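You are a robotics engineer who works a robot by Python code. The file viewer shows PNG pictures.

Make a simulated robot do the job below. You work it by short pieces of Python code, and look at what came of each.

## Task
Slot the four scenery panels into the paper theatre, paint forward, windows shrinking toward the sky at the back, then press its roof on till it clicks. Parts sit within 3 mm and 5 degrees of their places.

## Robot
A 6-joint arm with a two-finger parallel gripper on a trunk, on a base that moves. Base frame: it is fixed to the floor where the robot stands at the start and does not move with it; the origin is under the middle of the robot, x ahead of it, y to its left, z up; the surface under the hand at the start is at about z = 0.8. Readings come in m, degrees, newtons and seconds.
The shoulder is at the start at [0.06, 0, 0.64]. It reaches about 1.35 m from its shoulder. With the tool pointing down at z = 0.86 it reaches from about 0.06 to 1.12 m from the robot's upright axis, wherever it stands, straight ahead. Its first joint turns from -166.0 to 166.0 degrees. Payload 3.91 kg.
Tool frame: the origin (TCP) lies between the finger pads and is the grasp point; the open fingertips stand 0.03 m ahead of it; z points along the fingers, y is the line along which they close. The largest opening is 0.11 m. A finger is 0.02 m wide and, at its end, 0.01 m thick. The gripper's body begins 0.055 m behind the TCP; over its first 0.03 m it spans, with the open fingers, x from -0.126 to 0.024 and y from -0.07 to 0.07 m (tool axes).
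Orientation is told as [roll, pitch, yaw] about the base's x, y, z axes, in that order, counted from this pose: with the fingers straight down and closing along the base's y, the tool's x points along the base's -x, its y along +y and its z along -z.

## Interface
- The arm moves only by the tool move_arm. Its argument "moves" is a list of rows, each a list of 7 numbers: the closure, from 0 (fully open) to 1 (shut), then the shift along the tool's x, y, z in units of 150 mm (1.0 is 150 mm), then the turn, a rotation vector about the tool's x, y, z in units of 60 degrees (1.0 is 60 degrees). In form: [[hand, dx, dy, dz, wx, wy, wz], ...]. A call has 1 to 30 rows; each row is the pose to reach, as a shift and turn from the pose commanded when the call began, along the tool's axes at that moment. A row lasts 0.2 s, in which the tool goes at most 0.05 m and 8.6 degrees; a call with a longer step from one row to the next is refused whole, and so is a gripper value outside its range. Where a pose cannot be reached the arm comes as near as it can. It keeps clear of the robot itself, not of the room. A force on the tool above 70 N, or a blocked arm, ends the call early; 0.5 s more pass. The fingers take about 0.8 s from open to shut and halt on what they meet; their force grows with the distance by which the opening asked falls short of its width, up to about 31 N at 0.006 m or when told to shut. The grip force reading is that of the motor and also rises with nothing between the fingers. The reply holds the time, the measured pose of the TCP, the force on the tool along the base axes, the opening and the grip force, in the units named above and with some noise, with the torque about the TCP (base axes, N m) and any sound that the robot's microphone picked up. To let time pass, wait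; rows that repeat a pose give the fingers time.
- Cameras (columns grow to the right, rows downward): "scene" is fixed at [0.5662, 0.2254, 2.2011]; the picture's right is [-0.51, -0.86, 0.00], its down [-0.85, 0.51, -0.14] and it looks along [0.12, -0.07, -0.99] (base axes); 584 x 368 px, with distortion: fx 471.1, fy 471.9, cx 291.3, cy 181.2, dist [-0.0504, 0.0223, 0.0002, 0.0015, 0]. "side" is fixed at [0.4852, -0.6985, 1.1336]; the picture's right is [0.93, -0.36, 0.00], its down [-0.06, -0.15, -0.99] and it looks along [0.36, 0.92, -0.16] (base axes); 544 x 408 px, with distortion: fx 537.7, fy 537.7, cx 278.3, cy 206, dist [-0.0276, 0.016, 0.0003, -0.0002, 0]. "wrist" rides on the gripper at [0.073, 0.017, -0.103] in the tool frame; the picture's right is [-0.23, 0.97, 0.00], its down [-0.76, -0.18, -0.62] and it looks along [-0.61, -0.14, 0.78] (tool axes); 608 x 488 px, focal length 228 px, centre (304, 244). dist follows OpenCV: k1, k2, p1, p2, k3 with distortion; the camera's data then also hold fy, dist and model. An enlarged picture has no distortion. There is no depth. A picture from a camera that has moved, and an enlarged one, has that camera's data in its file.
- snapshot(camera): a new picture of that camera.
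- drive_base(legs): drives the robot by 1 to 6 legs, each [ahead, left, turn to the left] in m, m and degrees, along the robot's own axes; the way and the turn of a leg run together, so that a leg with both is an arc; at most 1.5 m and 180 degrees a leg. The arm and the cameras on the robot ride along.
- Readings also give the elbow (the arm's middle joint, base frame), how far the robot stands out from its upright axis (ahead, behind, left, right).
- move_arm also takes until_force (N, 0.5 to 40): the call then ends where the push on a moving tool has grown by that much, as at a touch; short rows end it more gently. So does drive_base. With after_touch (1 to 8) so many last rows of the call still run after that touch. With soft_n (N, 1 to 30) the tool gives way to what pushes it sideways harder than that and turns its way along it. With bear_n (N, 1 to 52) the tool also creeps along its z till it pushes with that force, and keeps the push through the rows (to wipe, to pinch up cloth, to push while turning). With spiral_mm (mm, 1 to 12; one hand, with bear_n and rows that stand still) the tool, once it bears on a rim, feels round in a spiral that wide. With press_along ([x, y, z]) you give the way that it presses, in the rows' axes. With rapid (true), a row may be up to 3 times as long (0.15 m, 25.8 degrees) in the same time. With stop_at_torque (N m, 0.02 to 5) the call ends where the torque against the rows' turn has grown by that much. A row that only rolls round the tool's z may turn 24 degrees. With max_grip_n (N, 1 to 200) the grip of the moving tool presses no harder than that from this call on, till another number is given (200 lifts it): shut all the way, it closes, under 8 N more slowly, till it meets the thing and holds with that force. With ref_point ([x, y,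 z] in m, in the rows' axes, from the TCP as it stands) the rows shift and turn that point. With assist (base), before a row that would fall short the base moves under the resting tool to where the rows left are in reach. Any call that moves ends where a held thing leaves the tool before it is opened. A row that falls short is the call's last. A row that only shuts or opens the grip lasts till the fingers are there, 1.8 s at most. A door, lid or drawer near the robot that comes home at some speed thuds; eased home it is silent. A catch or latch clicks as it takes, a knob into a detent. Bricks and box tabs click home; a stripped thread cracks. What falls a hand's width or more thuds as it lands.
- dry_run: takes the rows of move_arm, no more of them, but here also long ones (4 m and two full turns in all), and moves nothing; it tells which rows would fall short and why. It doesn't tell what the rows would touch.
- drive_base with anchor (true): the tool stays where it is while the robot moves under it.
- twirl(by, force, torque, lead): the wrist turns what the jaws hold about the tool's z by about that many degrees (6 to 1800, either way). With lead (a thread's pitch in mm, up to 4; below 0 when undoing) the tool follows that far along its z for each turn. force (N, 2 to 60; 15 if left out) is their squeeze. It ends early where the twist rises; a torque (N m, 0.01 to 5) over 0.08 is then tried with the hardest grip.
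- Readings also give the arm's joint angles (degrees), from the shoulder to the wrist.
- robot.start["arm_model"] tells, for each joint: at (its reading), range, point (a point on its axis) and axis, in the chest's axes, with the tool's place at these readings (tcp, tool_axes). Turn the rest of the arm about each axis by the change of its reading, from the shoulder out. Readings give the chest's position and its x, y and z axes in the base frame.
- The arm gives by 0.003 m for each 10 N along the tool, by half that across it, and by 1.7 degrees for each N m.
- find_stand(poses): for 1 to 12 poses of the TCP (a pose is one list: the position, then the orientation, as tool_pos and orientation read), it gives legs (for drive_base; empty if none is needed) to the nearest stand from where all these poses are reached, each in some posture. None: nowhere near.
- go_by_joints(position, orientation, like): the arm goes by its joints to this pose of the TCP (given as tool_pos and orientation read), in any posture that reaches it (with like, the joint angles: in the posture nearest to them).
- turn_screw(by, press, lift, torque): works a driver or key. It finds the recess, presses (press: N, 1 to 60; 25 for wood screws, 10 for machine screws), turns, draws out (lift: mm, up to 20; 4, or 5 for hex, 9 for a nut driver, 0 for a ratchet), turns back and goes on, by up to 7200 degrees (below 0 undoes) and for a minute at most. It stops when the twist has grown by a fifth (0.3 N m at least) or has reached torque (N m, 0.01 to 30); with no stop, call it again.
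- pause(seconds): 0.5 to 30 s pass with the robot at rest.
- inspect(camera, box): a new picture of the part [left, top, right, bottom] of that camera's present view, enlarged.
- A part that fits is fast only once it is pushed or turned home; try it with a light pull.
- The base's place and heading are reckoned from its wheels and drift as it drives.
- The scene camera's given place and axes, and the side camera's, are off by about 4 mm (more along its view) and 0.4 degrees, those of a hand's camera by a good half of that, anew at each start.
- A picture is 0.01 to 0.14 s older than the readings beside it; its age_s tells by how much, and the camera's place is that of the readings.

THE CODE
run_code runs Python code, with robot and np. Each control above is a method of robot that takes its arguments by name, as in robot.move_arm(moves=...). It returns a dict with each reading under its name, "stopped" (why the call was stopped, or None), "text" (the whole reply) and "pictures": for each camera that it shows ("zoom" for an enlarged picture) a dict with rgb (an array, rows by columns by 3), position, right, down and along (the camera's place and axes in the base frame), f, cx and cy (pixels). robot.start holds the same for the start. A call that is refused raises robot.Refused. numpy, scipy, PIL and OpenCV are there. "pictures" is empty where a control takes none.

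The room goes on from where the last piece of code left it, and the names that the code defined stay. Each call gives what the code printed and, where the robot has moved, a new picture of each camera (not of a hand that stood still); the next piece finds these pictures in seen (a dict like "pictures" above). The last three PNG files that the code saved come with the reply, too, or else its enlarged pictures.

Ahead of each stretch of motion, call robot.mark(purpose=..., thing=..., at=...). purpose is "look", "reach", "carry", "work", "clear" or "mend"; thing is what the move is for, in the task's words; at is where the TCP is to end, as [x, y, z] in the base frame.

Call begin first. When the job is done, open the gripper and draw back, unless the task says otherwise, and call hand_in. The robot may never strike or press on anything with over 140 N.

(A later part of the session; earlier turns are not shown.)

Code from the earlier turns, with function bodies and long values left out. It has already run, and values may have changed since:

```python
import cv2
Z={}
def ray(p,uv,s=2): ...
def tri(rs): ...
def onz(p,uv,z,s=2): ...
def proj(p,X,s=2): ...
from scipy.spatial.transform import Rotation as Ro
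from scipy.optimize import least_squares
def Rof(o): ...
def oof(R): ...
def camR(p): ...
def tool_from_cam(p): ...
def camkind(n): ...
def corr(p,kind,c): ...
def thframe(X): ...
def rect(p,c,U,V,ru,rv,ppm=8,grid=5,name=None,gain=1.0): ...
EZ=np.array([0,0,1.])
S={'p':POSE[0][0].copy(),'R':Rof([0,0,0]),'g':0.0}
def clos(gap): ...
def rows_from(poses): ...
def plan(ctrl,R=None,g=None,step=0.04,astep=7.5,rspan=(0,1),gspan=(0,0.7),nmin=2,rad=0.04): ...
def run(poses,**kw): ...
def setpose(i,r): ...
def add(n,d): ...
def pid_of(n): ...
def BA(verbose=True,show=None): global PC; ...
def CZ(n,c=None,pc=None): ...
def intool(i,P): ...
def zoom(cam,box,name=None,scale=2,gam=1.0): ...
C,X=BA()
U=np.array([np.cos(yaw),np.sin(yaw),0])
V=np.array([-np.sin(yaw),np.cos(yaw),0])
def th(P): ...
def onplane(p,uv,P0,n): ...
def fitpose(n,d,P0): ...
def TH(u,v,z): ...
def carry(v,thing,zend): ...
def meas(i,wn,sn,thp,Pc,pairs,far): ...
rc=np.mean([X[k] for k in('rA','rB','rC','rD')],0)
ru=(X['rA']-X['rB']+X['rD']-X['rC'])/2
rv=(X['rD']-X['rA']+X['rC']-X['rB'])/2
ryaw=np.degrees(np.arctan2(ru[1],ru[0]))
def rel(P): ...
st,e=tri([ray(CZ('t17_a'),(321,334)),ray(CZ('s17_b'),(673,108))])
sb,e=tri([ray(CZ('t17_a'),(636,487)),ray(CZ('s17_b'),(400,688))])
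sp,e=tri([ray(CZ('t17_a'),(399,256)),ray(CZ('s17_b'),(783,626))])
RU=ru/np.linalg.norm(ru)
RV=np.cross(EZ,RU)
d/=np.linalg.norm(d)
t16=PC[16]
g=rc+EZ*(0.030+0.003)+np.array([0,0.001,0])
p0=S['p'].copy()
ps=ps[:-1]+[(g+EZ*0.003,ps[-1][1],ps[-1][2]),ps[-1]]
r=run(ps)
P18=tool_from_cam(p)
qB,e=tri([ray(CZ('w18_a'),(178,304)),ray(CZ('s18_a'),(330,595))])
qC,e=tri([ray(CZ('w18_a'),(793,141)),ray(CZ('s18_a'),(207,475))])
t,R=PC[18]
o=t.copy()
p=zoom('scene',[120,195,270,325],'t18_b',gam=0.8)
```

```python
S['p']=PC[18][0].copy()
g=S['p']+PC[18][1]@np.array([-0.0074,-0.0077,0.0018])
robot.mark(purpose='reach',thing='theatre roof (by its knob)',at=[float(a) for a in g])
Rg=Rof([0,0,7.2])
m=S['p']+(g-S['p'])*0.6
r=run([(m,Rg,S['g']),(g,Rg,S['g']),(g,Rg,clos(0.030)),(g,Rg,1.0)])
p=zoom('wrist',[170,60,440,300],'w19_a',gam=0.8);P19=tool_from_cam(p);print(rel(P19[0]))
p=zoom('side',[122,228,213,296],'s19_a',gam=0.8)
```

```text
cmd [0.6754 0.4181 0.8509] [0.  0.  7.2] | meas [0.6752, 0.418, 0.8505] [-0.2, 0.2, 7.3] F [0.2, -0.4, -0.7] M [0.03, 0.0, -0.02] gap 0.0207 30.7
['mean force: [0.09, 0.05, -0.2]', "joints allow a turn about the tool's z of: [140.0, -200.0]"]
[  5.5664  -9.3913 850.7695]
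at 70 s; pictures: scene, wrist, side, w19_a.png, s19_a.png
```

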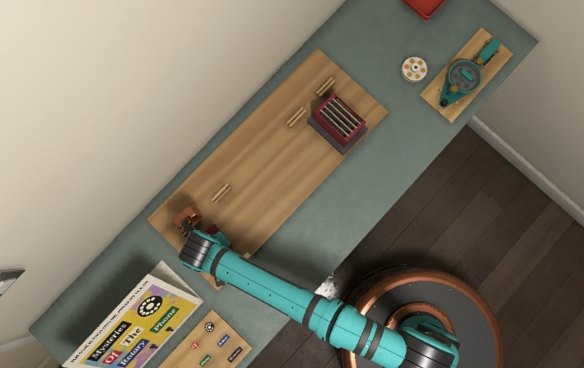

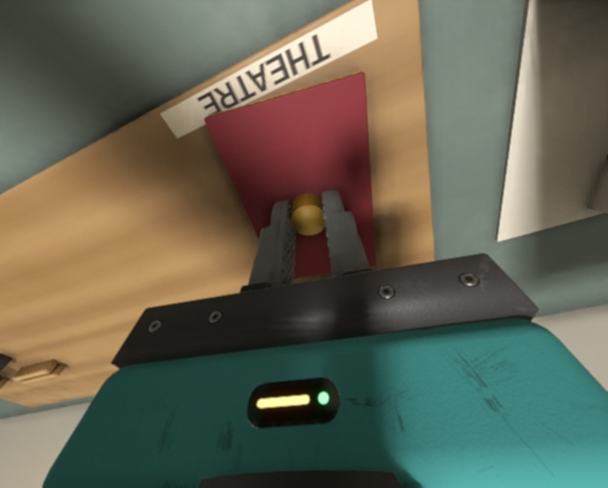

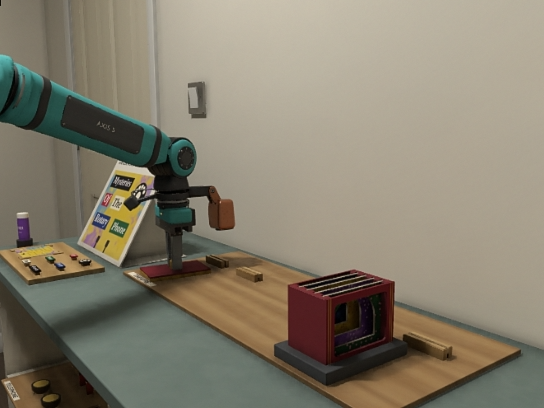

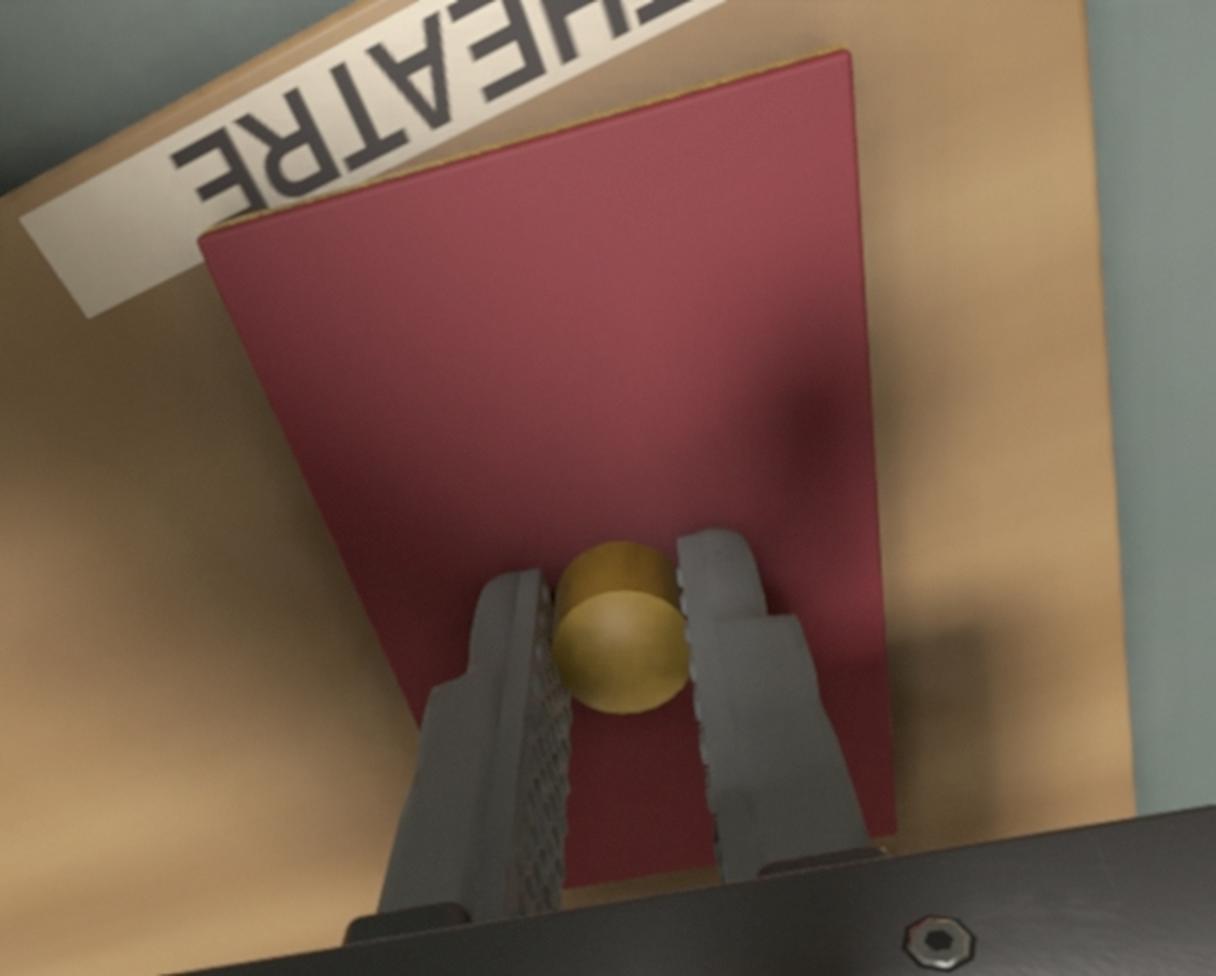

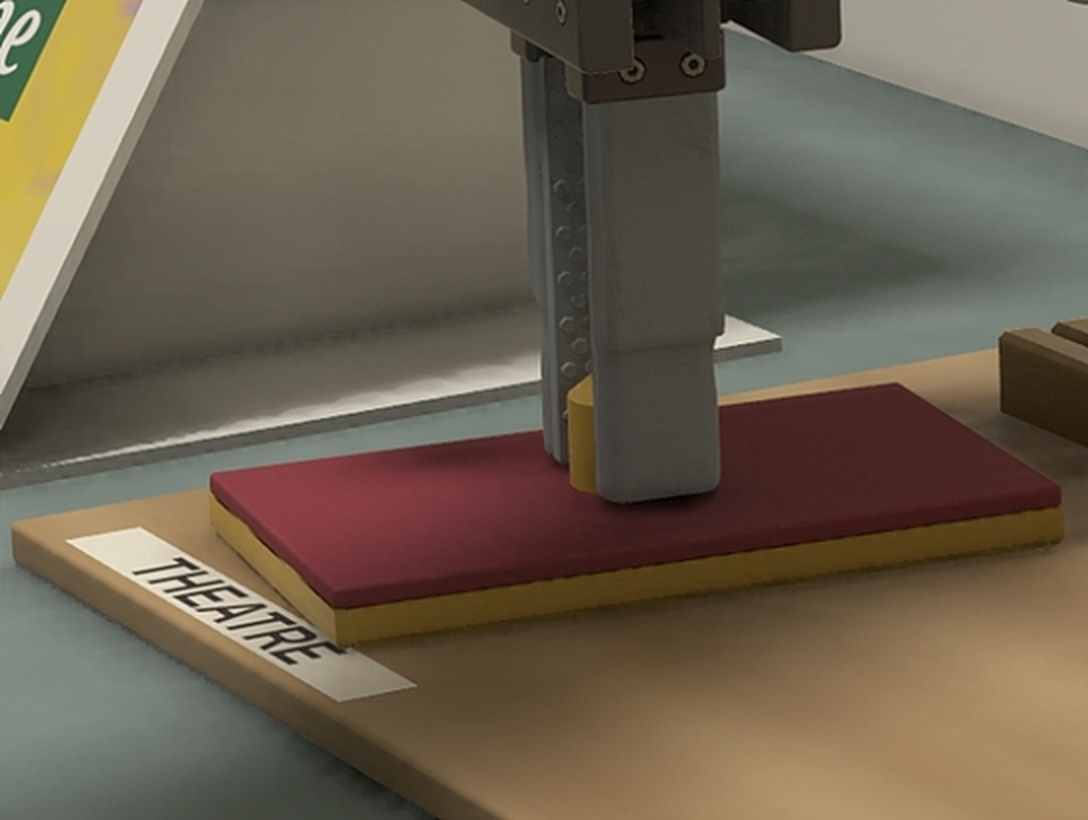

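```python
robot.mark(purpose='carry',thing='theatre roof',at=[float(a) for a in TH(0,0,35)])
t=TH(0,0,50);p0=S['p'].copy()
m=TH(0,250,85)
ps=plan([p0+EZ*0.075,m,TH(0,0,85),t+EZ*0.012],Rof([0,0,15.55]),rspan=(0.15,0.85),step=0.04,rad=0.04)
ps+=[(t+EZ*0.005,ps[-1][1],1.0),(t,ps[-1][1],1.0)]
print([th(q[0]).round(0).tolist() for q in ps]);r=run(ps)
p=zoom('wrist',[120,25,400,290],'w20_a',gam=0.7);P20=tool_from_cam(p);print(th(P20[0]))
p=zoom('wrist',[190,30,385,150],'w20_b',gam=0.65)
p=zoom('side',[280,240,402,330],'s20_a',gam=0.7)
```

```text
[[-0.0, 514.0, -52.0], [-0.0, 514.0, -31.0], [-0.0, 509.0, -0.0], [-0.0, 478.0, 23.0], [-0.0, 439.0, 34.0], [-0.0, 401.0, 44.0], [-0.0, 362.0, 55.0], [-0.0, 324.0, 65.0], [-0.0, 285.0, 75.0], [-0.0, 246.0, 83.0], [-0.0, 206.0, 85.0], [-0.0, 166.0, 85.0], [-0.0, 126.0, 85.0], [-0.0, 86.0, 85.0], [0.0, 46.0, 85.0], [-0.0, 14.0, 83.0], [0.0, 0.0, 72.0], [0.0, 0.0, 62.0], [0.0, 0.0, 55.0], [0.0, 0.0, 50.0]]
cmd [ 0.8142 -0.0769  0.9623] [ 0.    0.   15.55] | meas [0.8141, -0.0767, 0.9616] [-0.1, 0.4, 15.4] F [-0.1, 0.0, 0.7] M [0.0, -0.02, 0.03] gap 0.0207 30.5
["joints allow a turn about the tool's z of: [190.0, -150.0]"]
[ 0.0164  2.2313 49.4708]
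at 75 s; pictures: scene, wrist, side, w20_a.png, w20_b.png, s20_a.png
```

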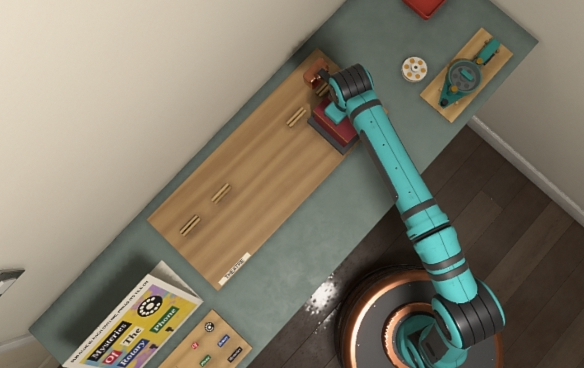

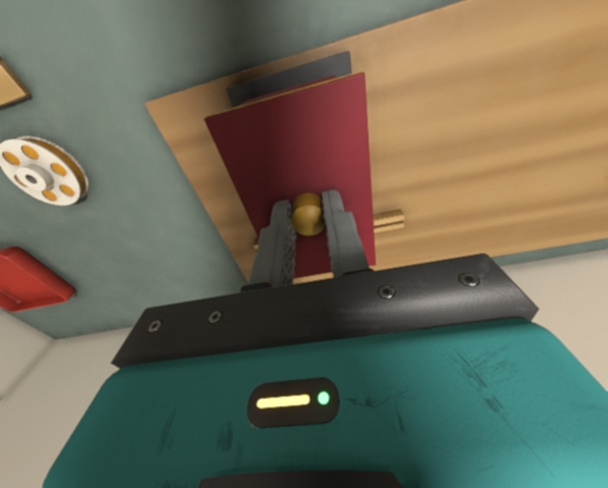

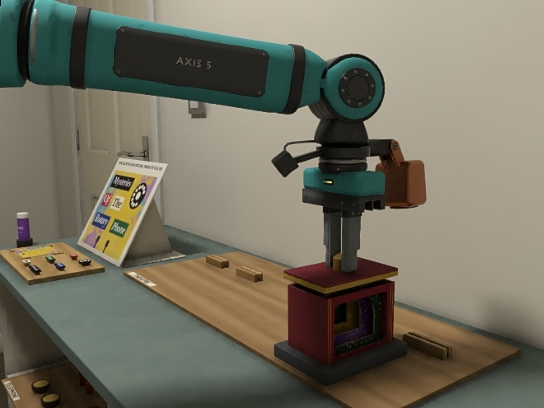

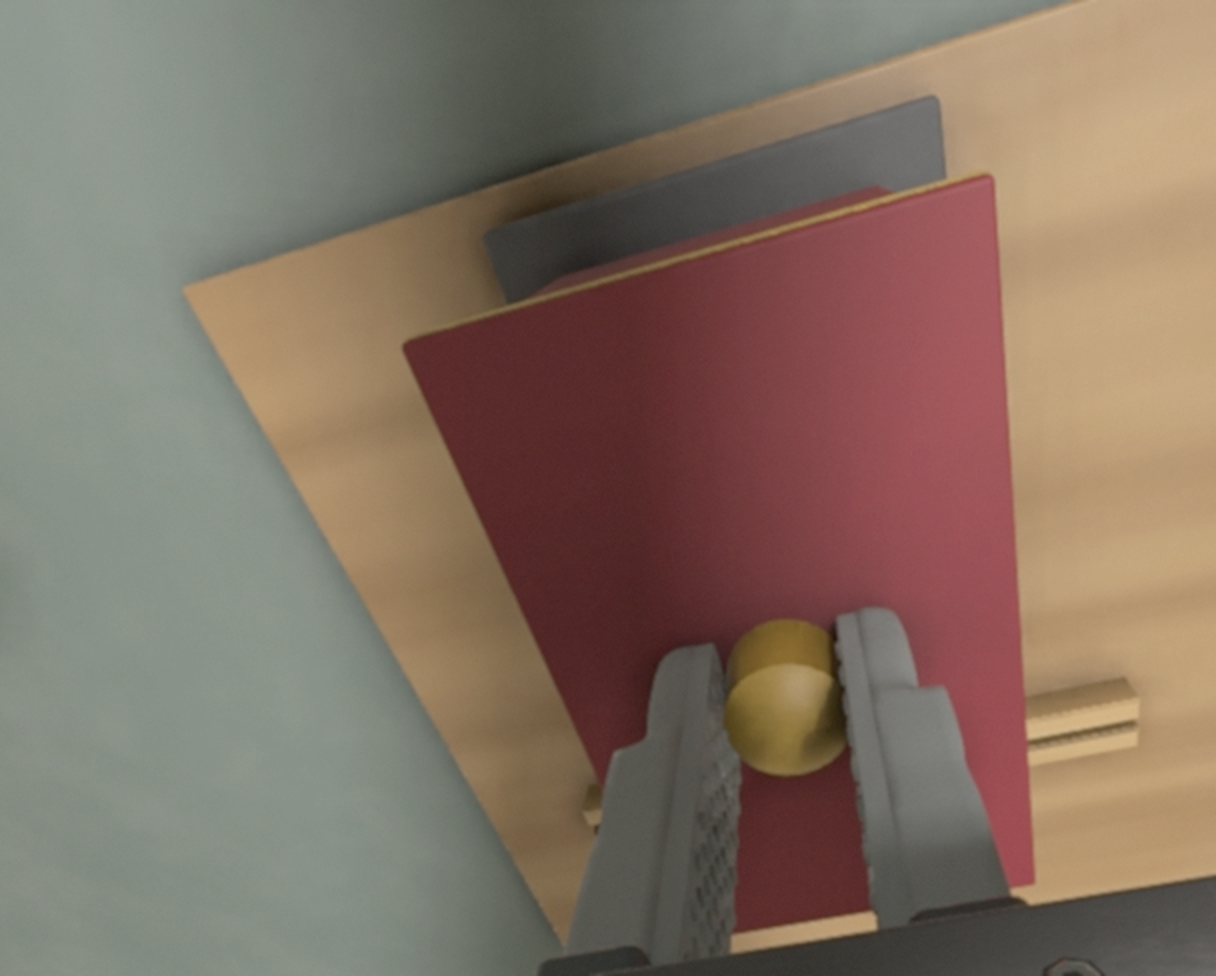

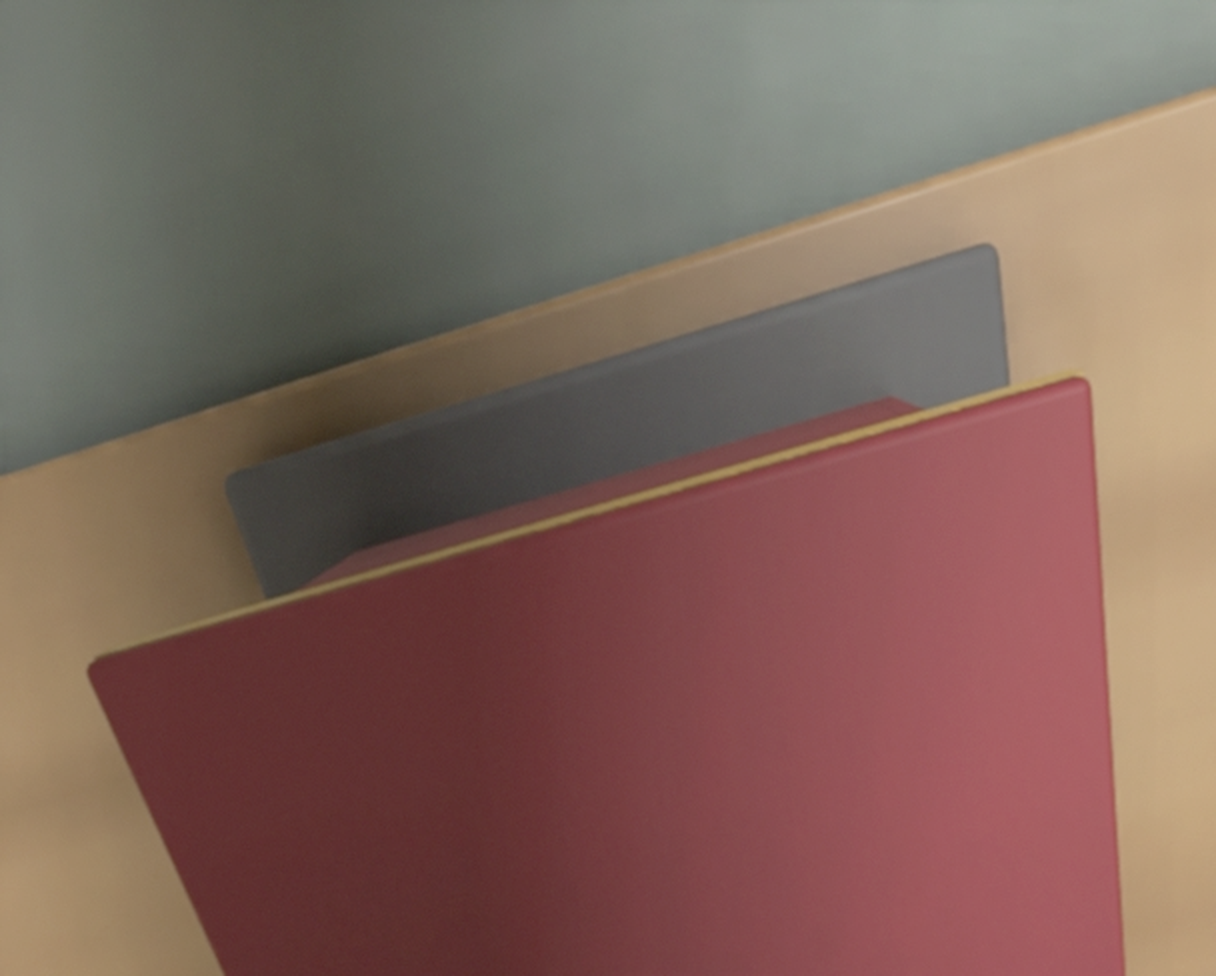

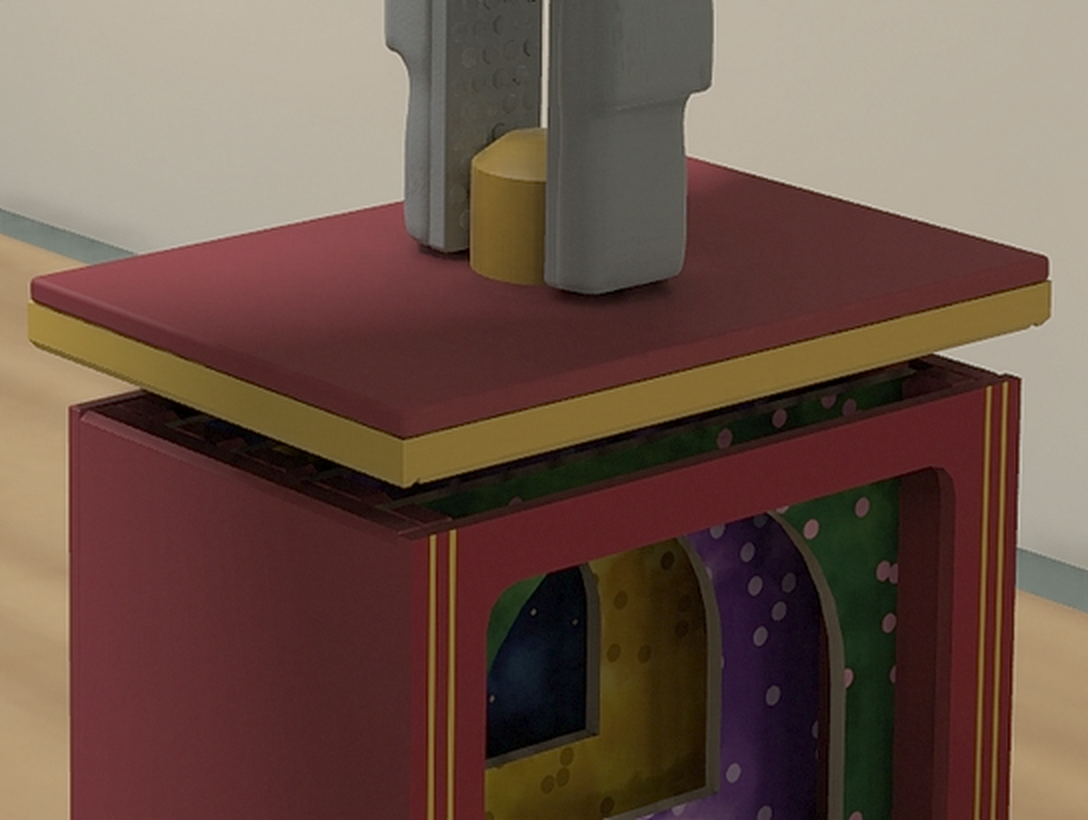

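```python
X['th_fn0']=TH(-61.5,-38.65,-85.5)
def f(x,show=False):
    pc={20:(P20[0]+x[:3]/1000,Ro.from_rotvec(np.radians(x[3:6])).as_matrix()@S['R'])}
    wa,wb,sa=CZ('w20_a',C,pc),CZ('w20_b',C,pc),CZ('s20_a')
    B=np.stack([U,V,EZ],1);Rr=B@Ro.from_rotvec(np.radians(x[9:12])).as_matrix();o=TH(*x[6:9])
    a,b,a2,b2=x[12:16]
    Pt=lambda u,v,z:o+Rr@np.array([u,v,z])/1000
    r=[x[:3]/1.5,x[3:6]/0.1,[(a-65.1)/.3,(b-42.3)/.3,(a2-a-0.2)/.3,(b2-b-0.2)/.3,((a2-b2)-(a-b))/0.1]]
    r+=[(proj(wb,X['th_bn0'])-(889,395))/1.5,(proj(wb,X['th_fn0'])-(357,549))/2]
    r+=[(proj(wb,Pt(-a,-b,-.5))-(86,667))/3,(proj(wb,Pt(-a,b,-.5))-(1090,381))/3,(proj(wa,Pt(a,b,-.3))-(1035,885))/2]
    def line(p,A,B_,uv):
        A,B_=proj(p,A),proj(p,B_);d=(B_-A)/np.linalg.norm(B_-A);e=np.array(uv)-A;return [(d[0]*e[1]-d[1]*e[0])/1.5]
    r+=[line(wb,Pt(-a,-b,-.5),Pt(a,-b,-.5),(225,975)),line(wa,Pt(-a,-b,-.5),Pt(a,-b,-.5),(601,787)),line(wb,Pt(-a,b,-.5),Pt(a,b,-.5),(1127,975)),line(wa,Pt(a,-b,-.3),Pt(a,b,-.3),(735,933))]
    for (u,v,z),uv in[((-a2,b2,-3.2),(27,301)),((-a2,-b2,-3.2),(404,440)),((a2,-b2,-3.2),(1051,279))]: r.append((proj(sa,Pt(u,v,z))-uv)/1.5)
    r.append([(pc[20][1].T@(o-pc[20][0]))[1]*1000/0.2])
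    r.append((proj(sa,pc[20][0]+pc[20][1]@np.array([0.0095,-0.0109,0.0297]))-(545,287))/2.5)
    if show:
        print('tcp',th(pc[20][0]),oof(pc[20][1]));print([np.round(q,1).tolist() for q in r])
    return np.concatenate(r)
s=least_squares(f,np.array([0,0,0,0,0,0,0,0,18,0,0,0,65,42,65,42.]))
print(s.x[6:]);print(np.sqrt(np.diag(np.linalg.inv(s.jac.T@s.jac)))[6:]);_=f(s.x,True)
for k in('th_bn','th_fn','th_ff'):print(proj(CZ('s20_a'),X[k]))
p=zoom('scene',[295,90,383,156],'t20_a',gam=0.7)
```

```text
[ 0.2712  1.7935 18.6241  0.0066  0.0884 -0.0901 65.0227 42.3092 65.256  42.5466]
[0.2308 0.2197 0.1849 0.1978 0.1379 0.1279 0.1889 0.1098 0.1718 0.1375]
tcp [-0.0459  1.7716 50.0483] [ 0.0043  0.0286 15.5737]
[[0.0, -0.3, 0.4], [-0.0, 0.3, 0.2], [-0.3, 0.0, 0.1, 0.1, -0.0], [0.6, -0.4], [-0.6, 0.5], [-0.3, 0.3], [0.9, -0.2], [0.1, -0.3], [-0.0], [0.2], [-0.7], [-0.7], [0.1, -0.1], [-0.2, 0.2], [-0.1, 0.1], [0.1], [-0.2, -0.7]]
[ 69.2744 406.6812]
[412.3673 540.2729]
[1019.836   377.5843]
at 75 s; pictures: t20_a.png
```

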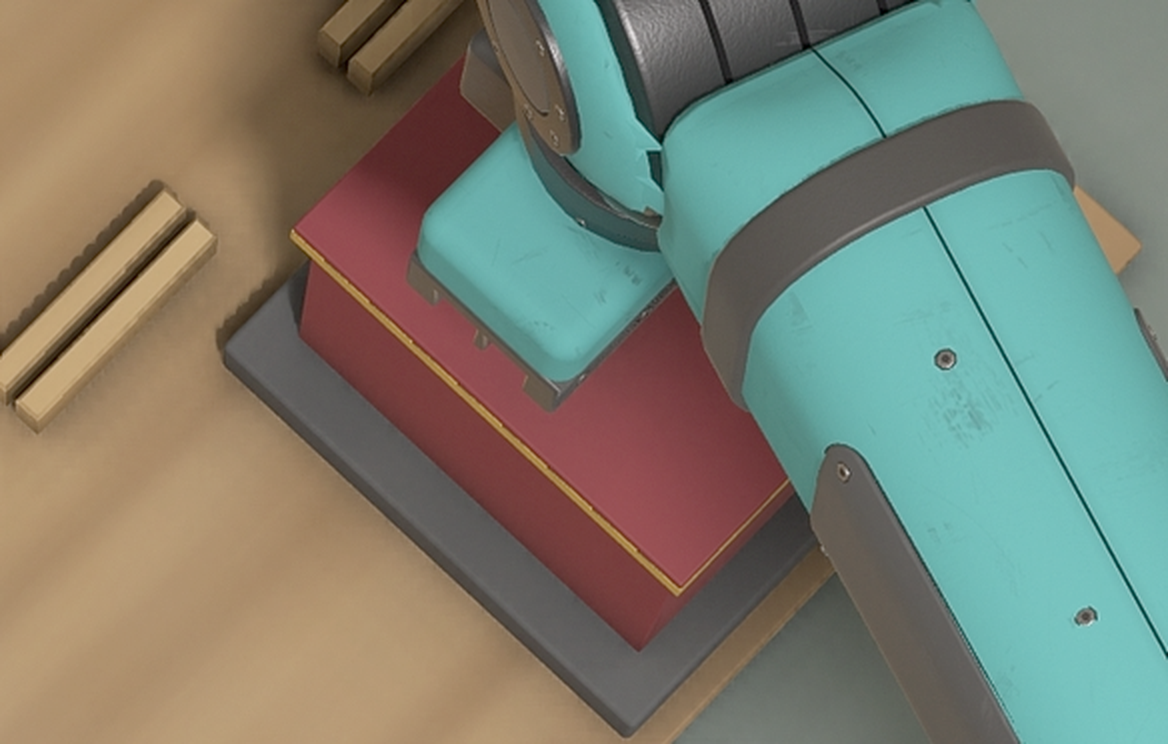

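```python
S['p']=TH(-0.05,1.77,50.05)
a=S['p']-U*0.00027-V*0.0016
Rn=Rof([0,0,15.63])
ds=[0.001,0.003,0.005,0.007,0.0085,0.010,0.0115,0.013,0.0145,0.016,0.017]
r=run([(a-EZ*d,Rn,1.0) for d in ds],until_force=5);S['R']=Rn
p=zoom('wrist',[190,30,385,150],'w21_b',gam=0.65);P21=tool_from_cam(p);print(th(P21[0]))
p=zoom('side',[280,240,402,330],'s21_a',gam=0.7)
for z in(3.2,):
    print([proj(CZ('s21_a'),TH(u,v,z-3.2)) for u,v in((-65.25,42.55),(-65.25,-42.55),(65.25,-42.55))])
```

```text
STOPPED stopped in row 11: the force on the tool changed by as much as was asked; the commanded pose now lies on the row's line, as far along as the tool got
cmd [ 0.8136 -0.078   0.9469] [ 0.    0.   15.55] | meas [0.8136, -0.078, 0.9469] [-0.1, 0.3, 15.4] F [-0.8, -0.4, -1.6] M [0.03, -0.07, -0.01] gap 0.0207 31.2
["joints allow a turn about the tool's z of: [190.0, -150.0]", 'heard: snap', "stopped in row 11: the force on the tool changed by as much as was asked; the commanded pose now lies on the row's line, as far along as the tool got"]
[ 1.0655 -1.2919 34.0957]
[array([ 33.5015, 404.1478]), array([411.0763, 553.9259]), array([1055.5906,  379.373 ])]
at 78 s; pictures: scene, wrist, side, w21_b.png, s21_a.png
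```

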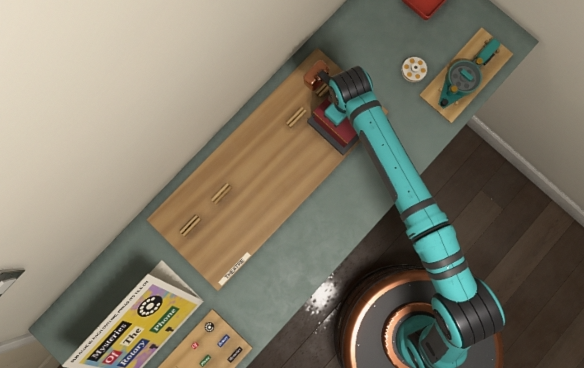

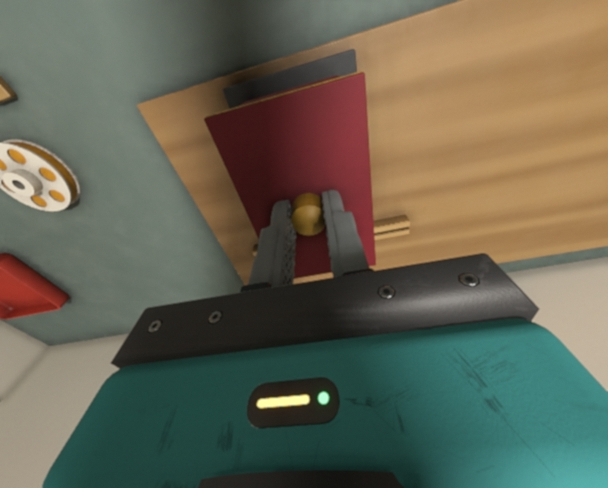

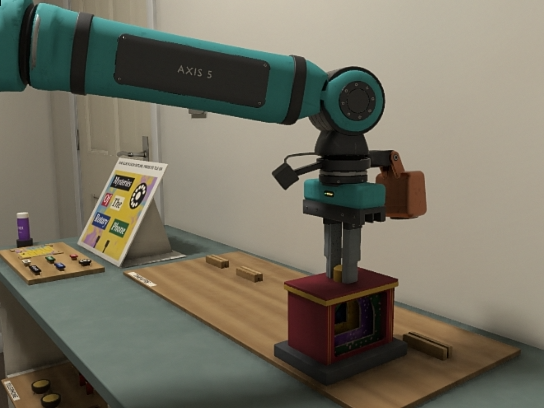

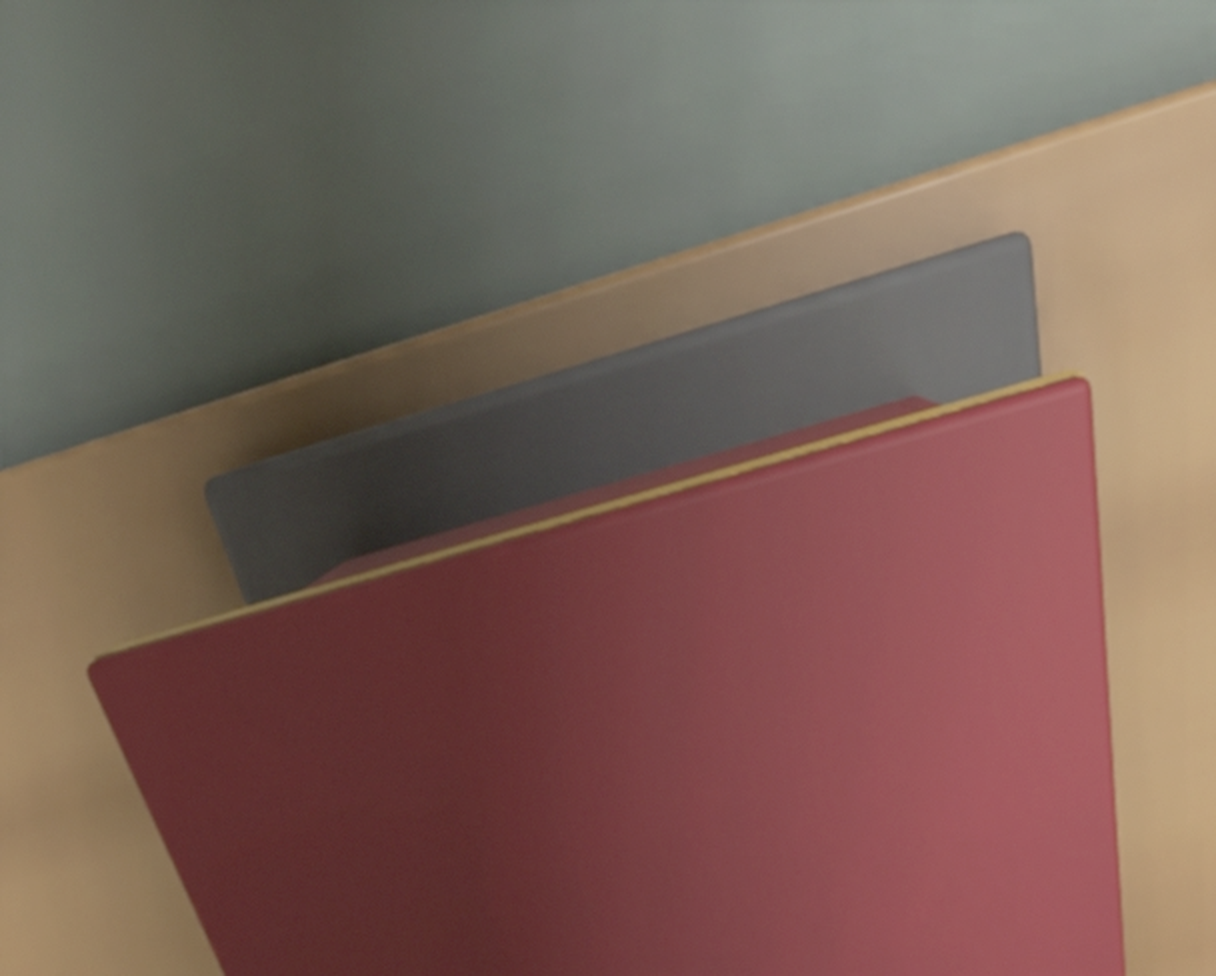

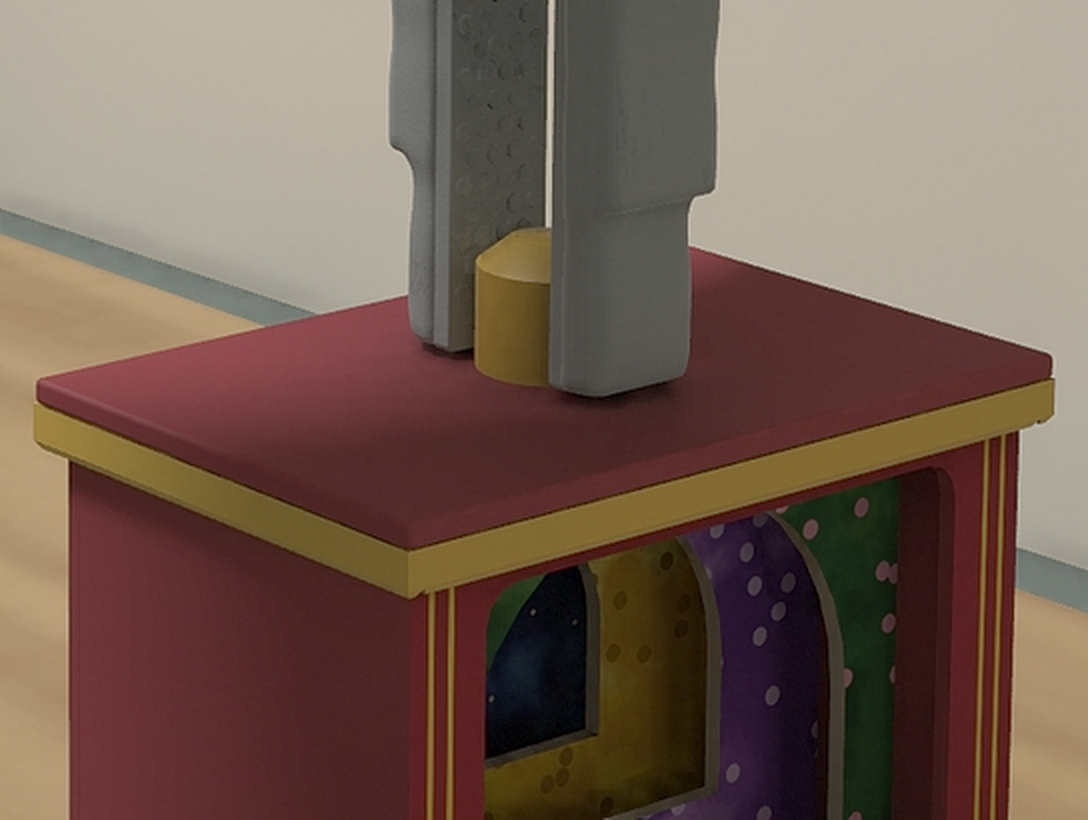

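```python
robot.mark(purpose='work',thing='theatre roof (light pull to check the click)',at=[float(x) for x in S['p']+EZ*0.001])
a=S['p']+EZ*0.001
r=run([(a,S['R'],1.0)]*4)
p=zoom('side',[280,240,402,330],'s22_a',gam=0.7)
def shift(n1,n2,box):
    A,B=[cv2.cvtColor(Z[n]['rgb'],cv2.COLOR_RGB2GRAY)[box[1]:box[3],box[0]:box[2]].astype('f4') for n in(n1,n2)]
    return cv2.findTransformECC(A,B,np.eye(2,3,dtype='f4'),cv2.MOTION_TRANSLATION)[1][:,2]
for b in[(5,180,60,240),(175,255,235,310),(490,165,540,225),(235,290,480,400)]: print(shift('s21_a','s22_a',b))
```

```text
cmd [ 0.8136 -0.078   0.9479] [ 0.    0.   15.63] | meas [0.8136, -0.078, 0.9469] [0.0, 0.3, 15.4] F [2.1, 1.7, -2.8] M [0.04, -0.09, -0.03] gap 0.0207 30.6
['mean force: [2.34, 0.81, -2.26]', "joints allow a turn about the tool's z of: [190.0, -150.0]"]
[-0.0939  0.0262]
[-0.0095  0.1522]
[-0.0523  0.0046]
[-0.0379  0.0557]
at 79 s; pictures: scene, wrist, side, s22_a.png
```

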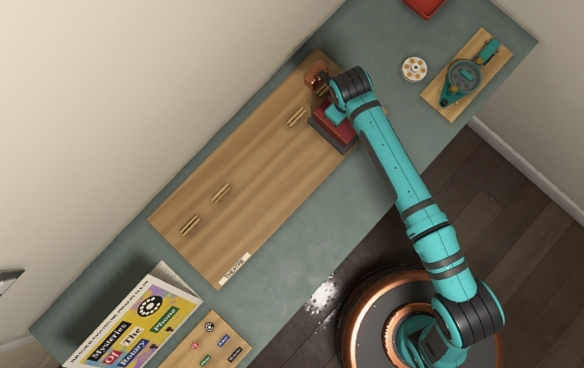

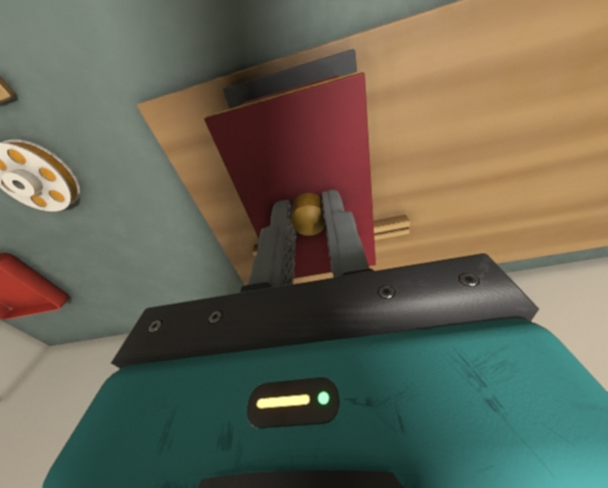

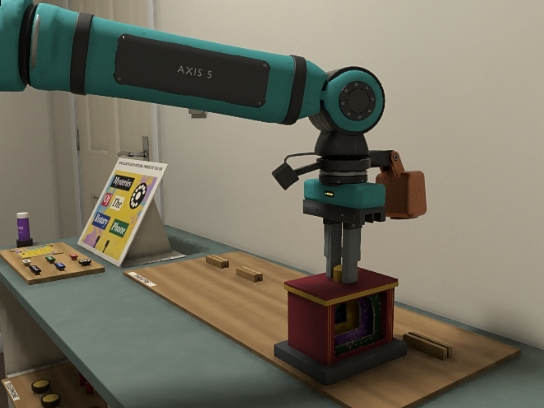

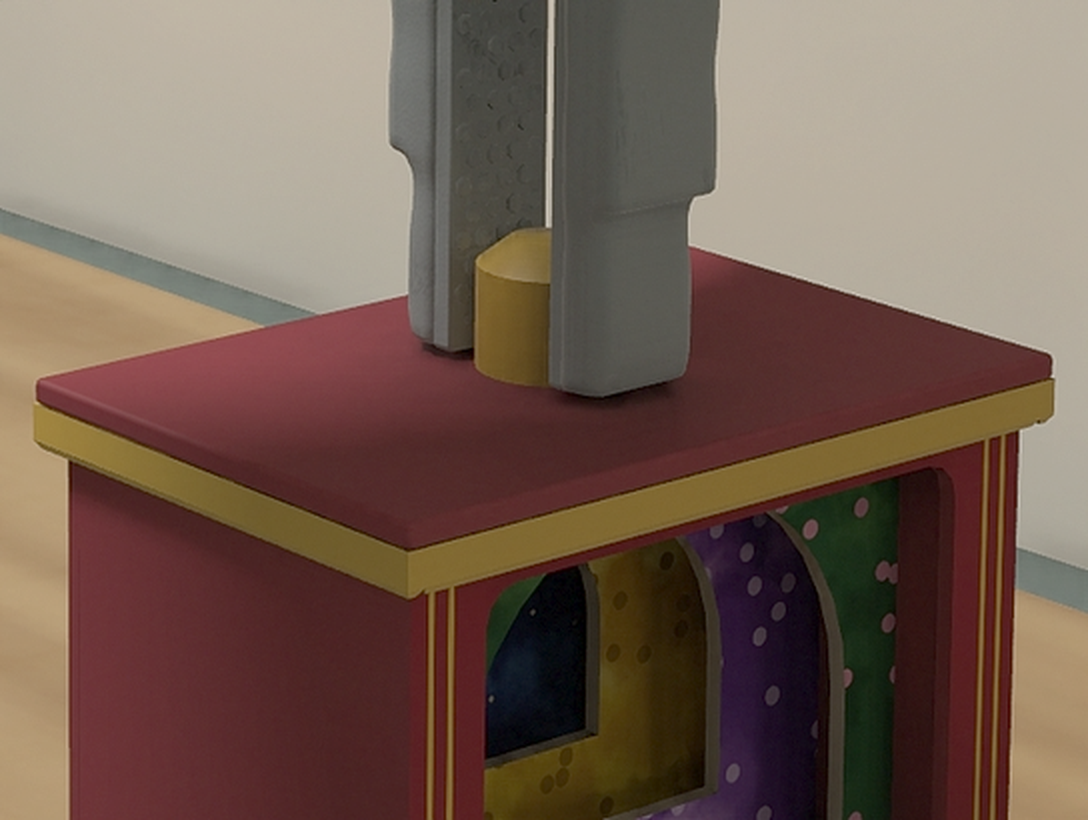

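```python
p0=S['p'].copy();e=p0+EZ*0.15-U*0.10
robot.mark(purpose='clear',thing='theatre roof',at=[float(x) for x in e])
lead=[(p0,S['R'],clos(0.045))]
S['g']=clos(0.045)
ps=plan([p0+EZ*0.08,e],g=0.0,step=0.035,rad=0.035)
r=run(lead+ps)
p=zoom('side',[280,240,402,330],'s23_a',gam=0.7)
for b in[(5,180,60,240),(175,255,235,310),(490,165,540,225),(235,290,480,400)]: print(shift('s21_a','s23_a',b))
p=zoom('side',[268,255,415,388],'s23_b',gam=0.7)
p=zoom('wrist',[215,130,400,290],'w23_a',gam=0.8)
```

```text
cmd [ 0.7173 -0.1049  1.0979] [ 0.    0.   15.63] | meas [0.7177, -0.1056, 1.0979] [0.1, 0.2, 15.5] F [0.1, 0.2, -0.2] M [0.03, 0.03, 0.03] gap 0.1101 0.1
["joints allow a turn about the tool's z of: [190.0, -140.0]"]
[-0.2399 -0.068 ]
[ 0.1949 -0.0047]
[0.0202 0.2898]
[0.0068 0.0588]
at 81 s; pictures: scene, wrist, side, s23_a.png, s23_b.png, w23_a.png
```

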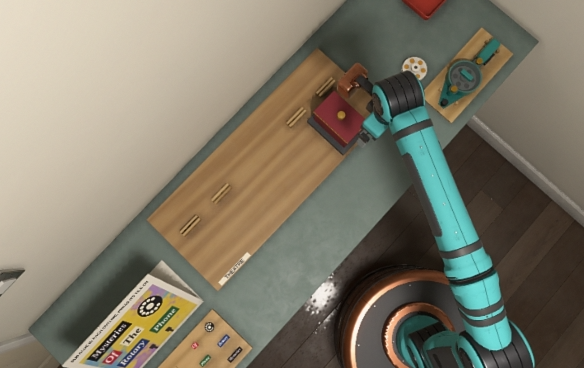

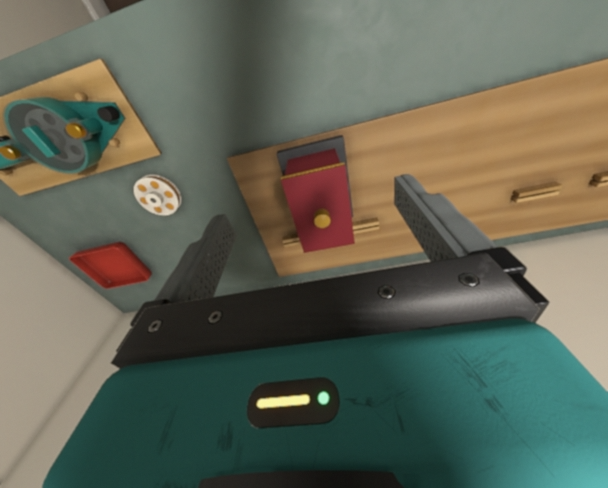

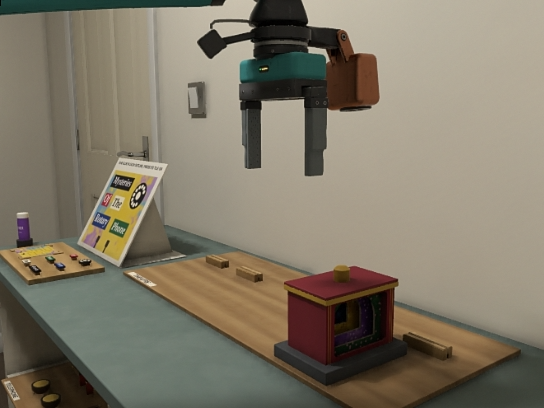

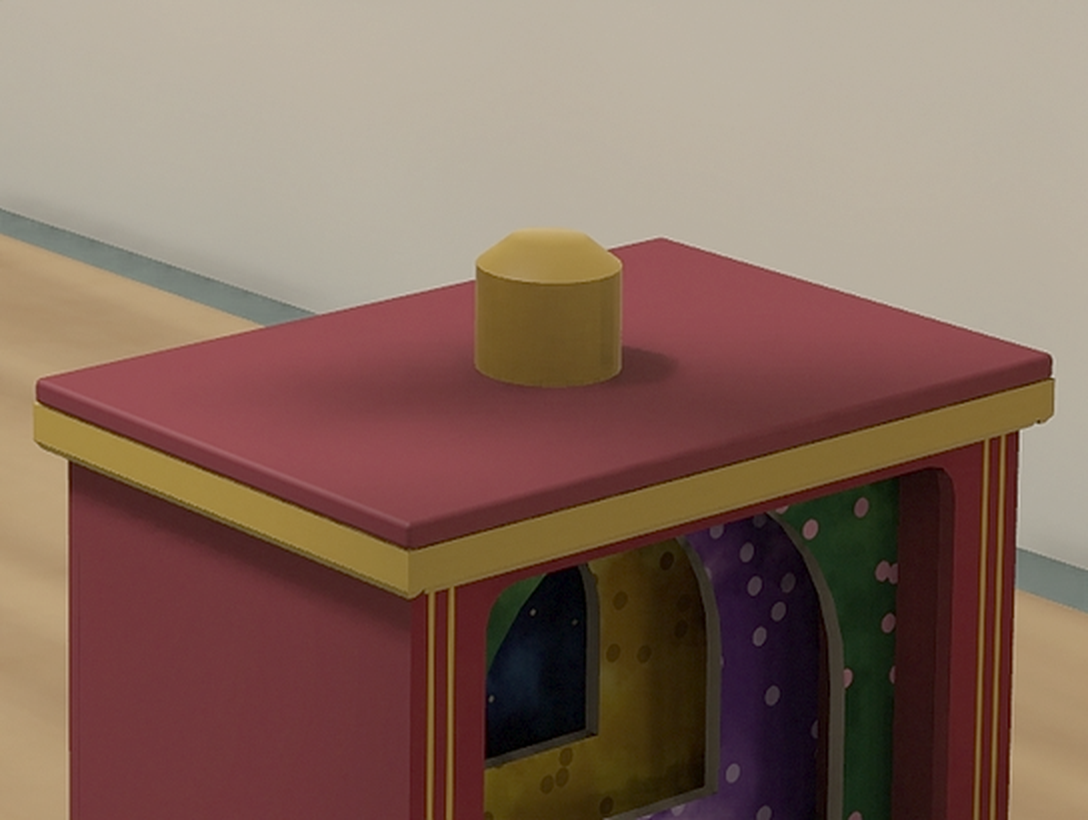

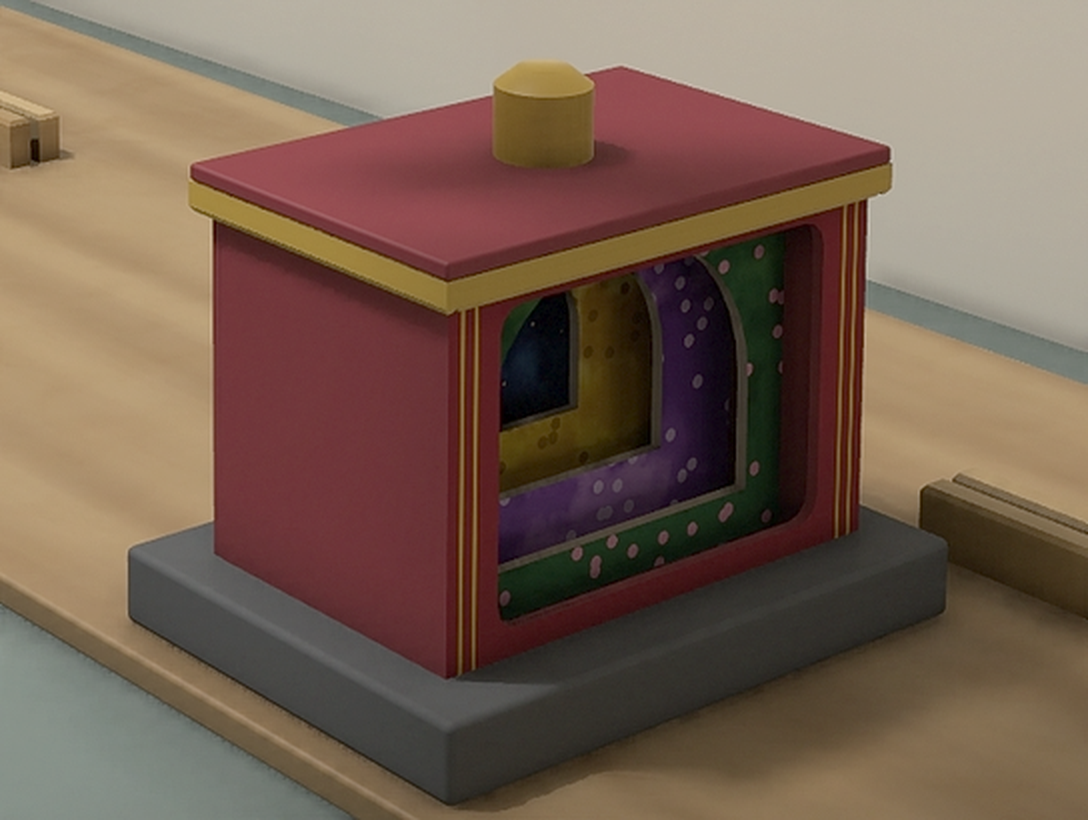

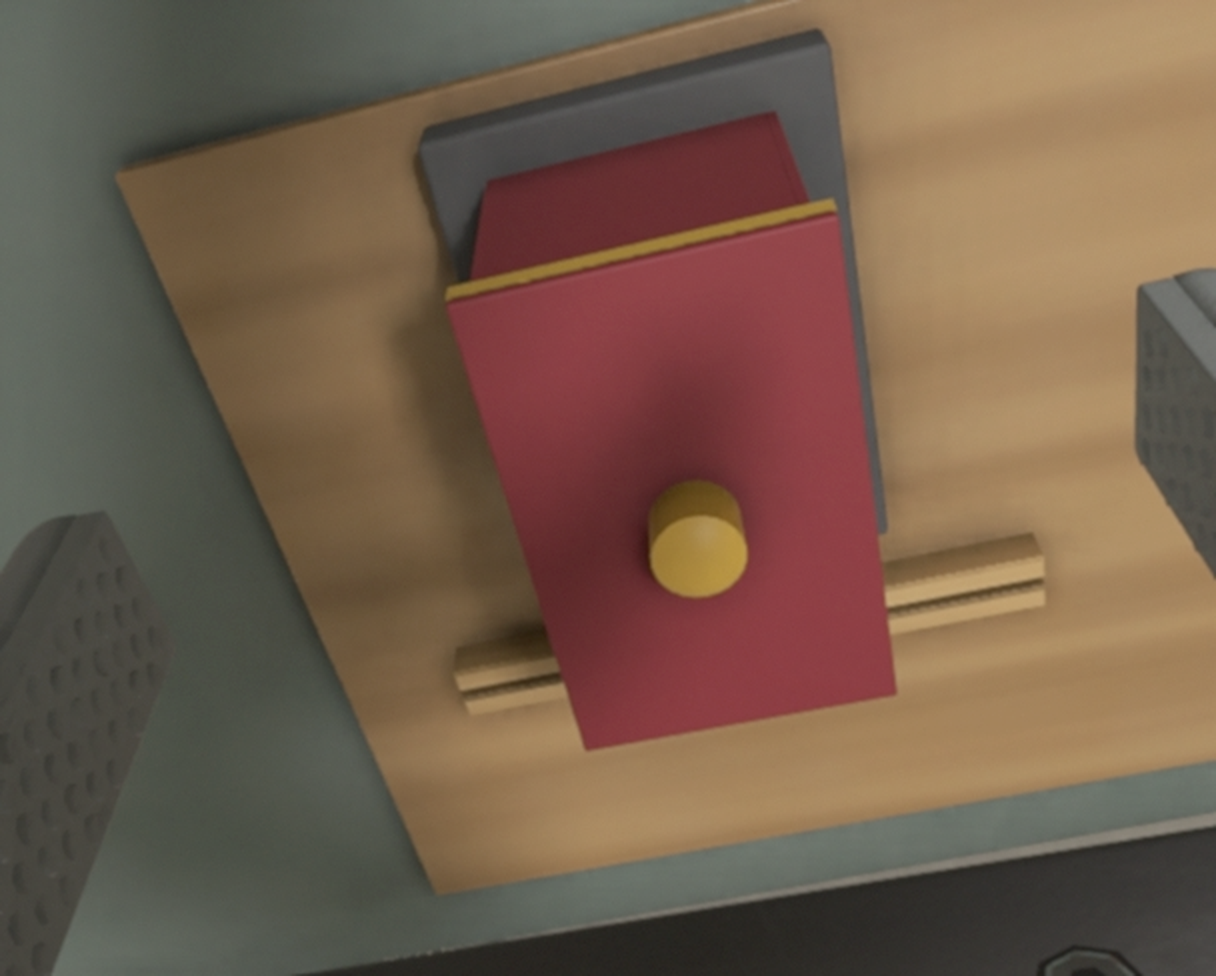

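Request:
hand_in()

```text
Handed in.
```

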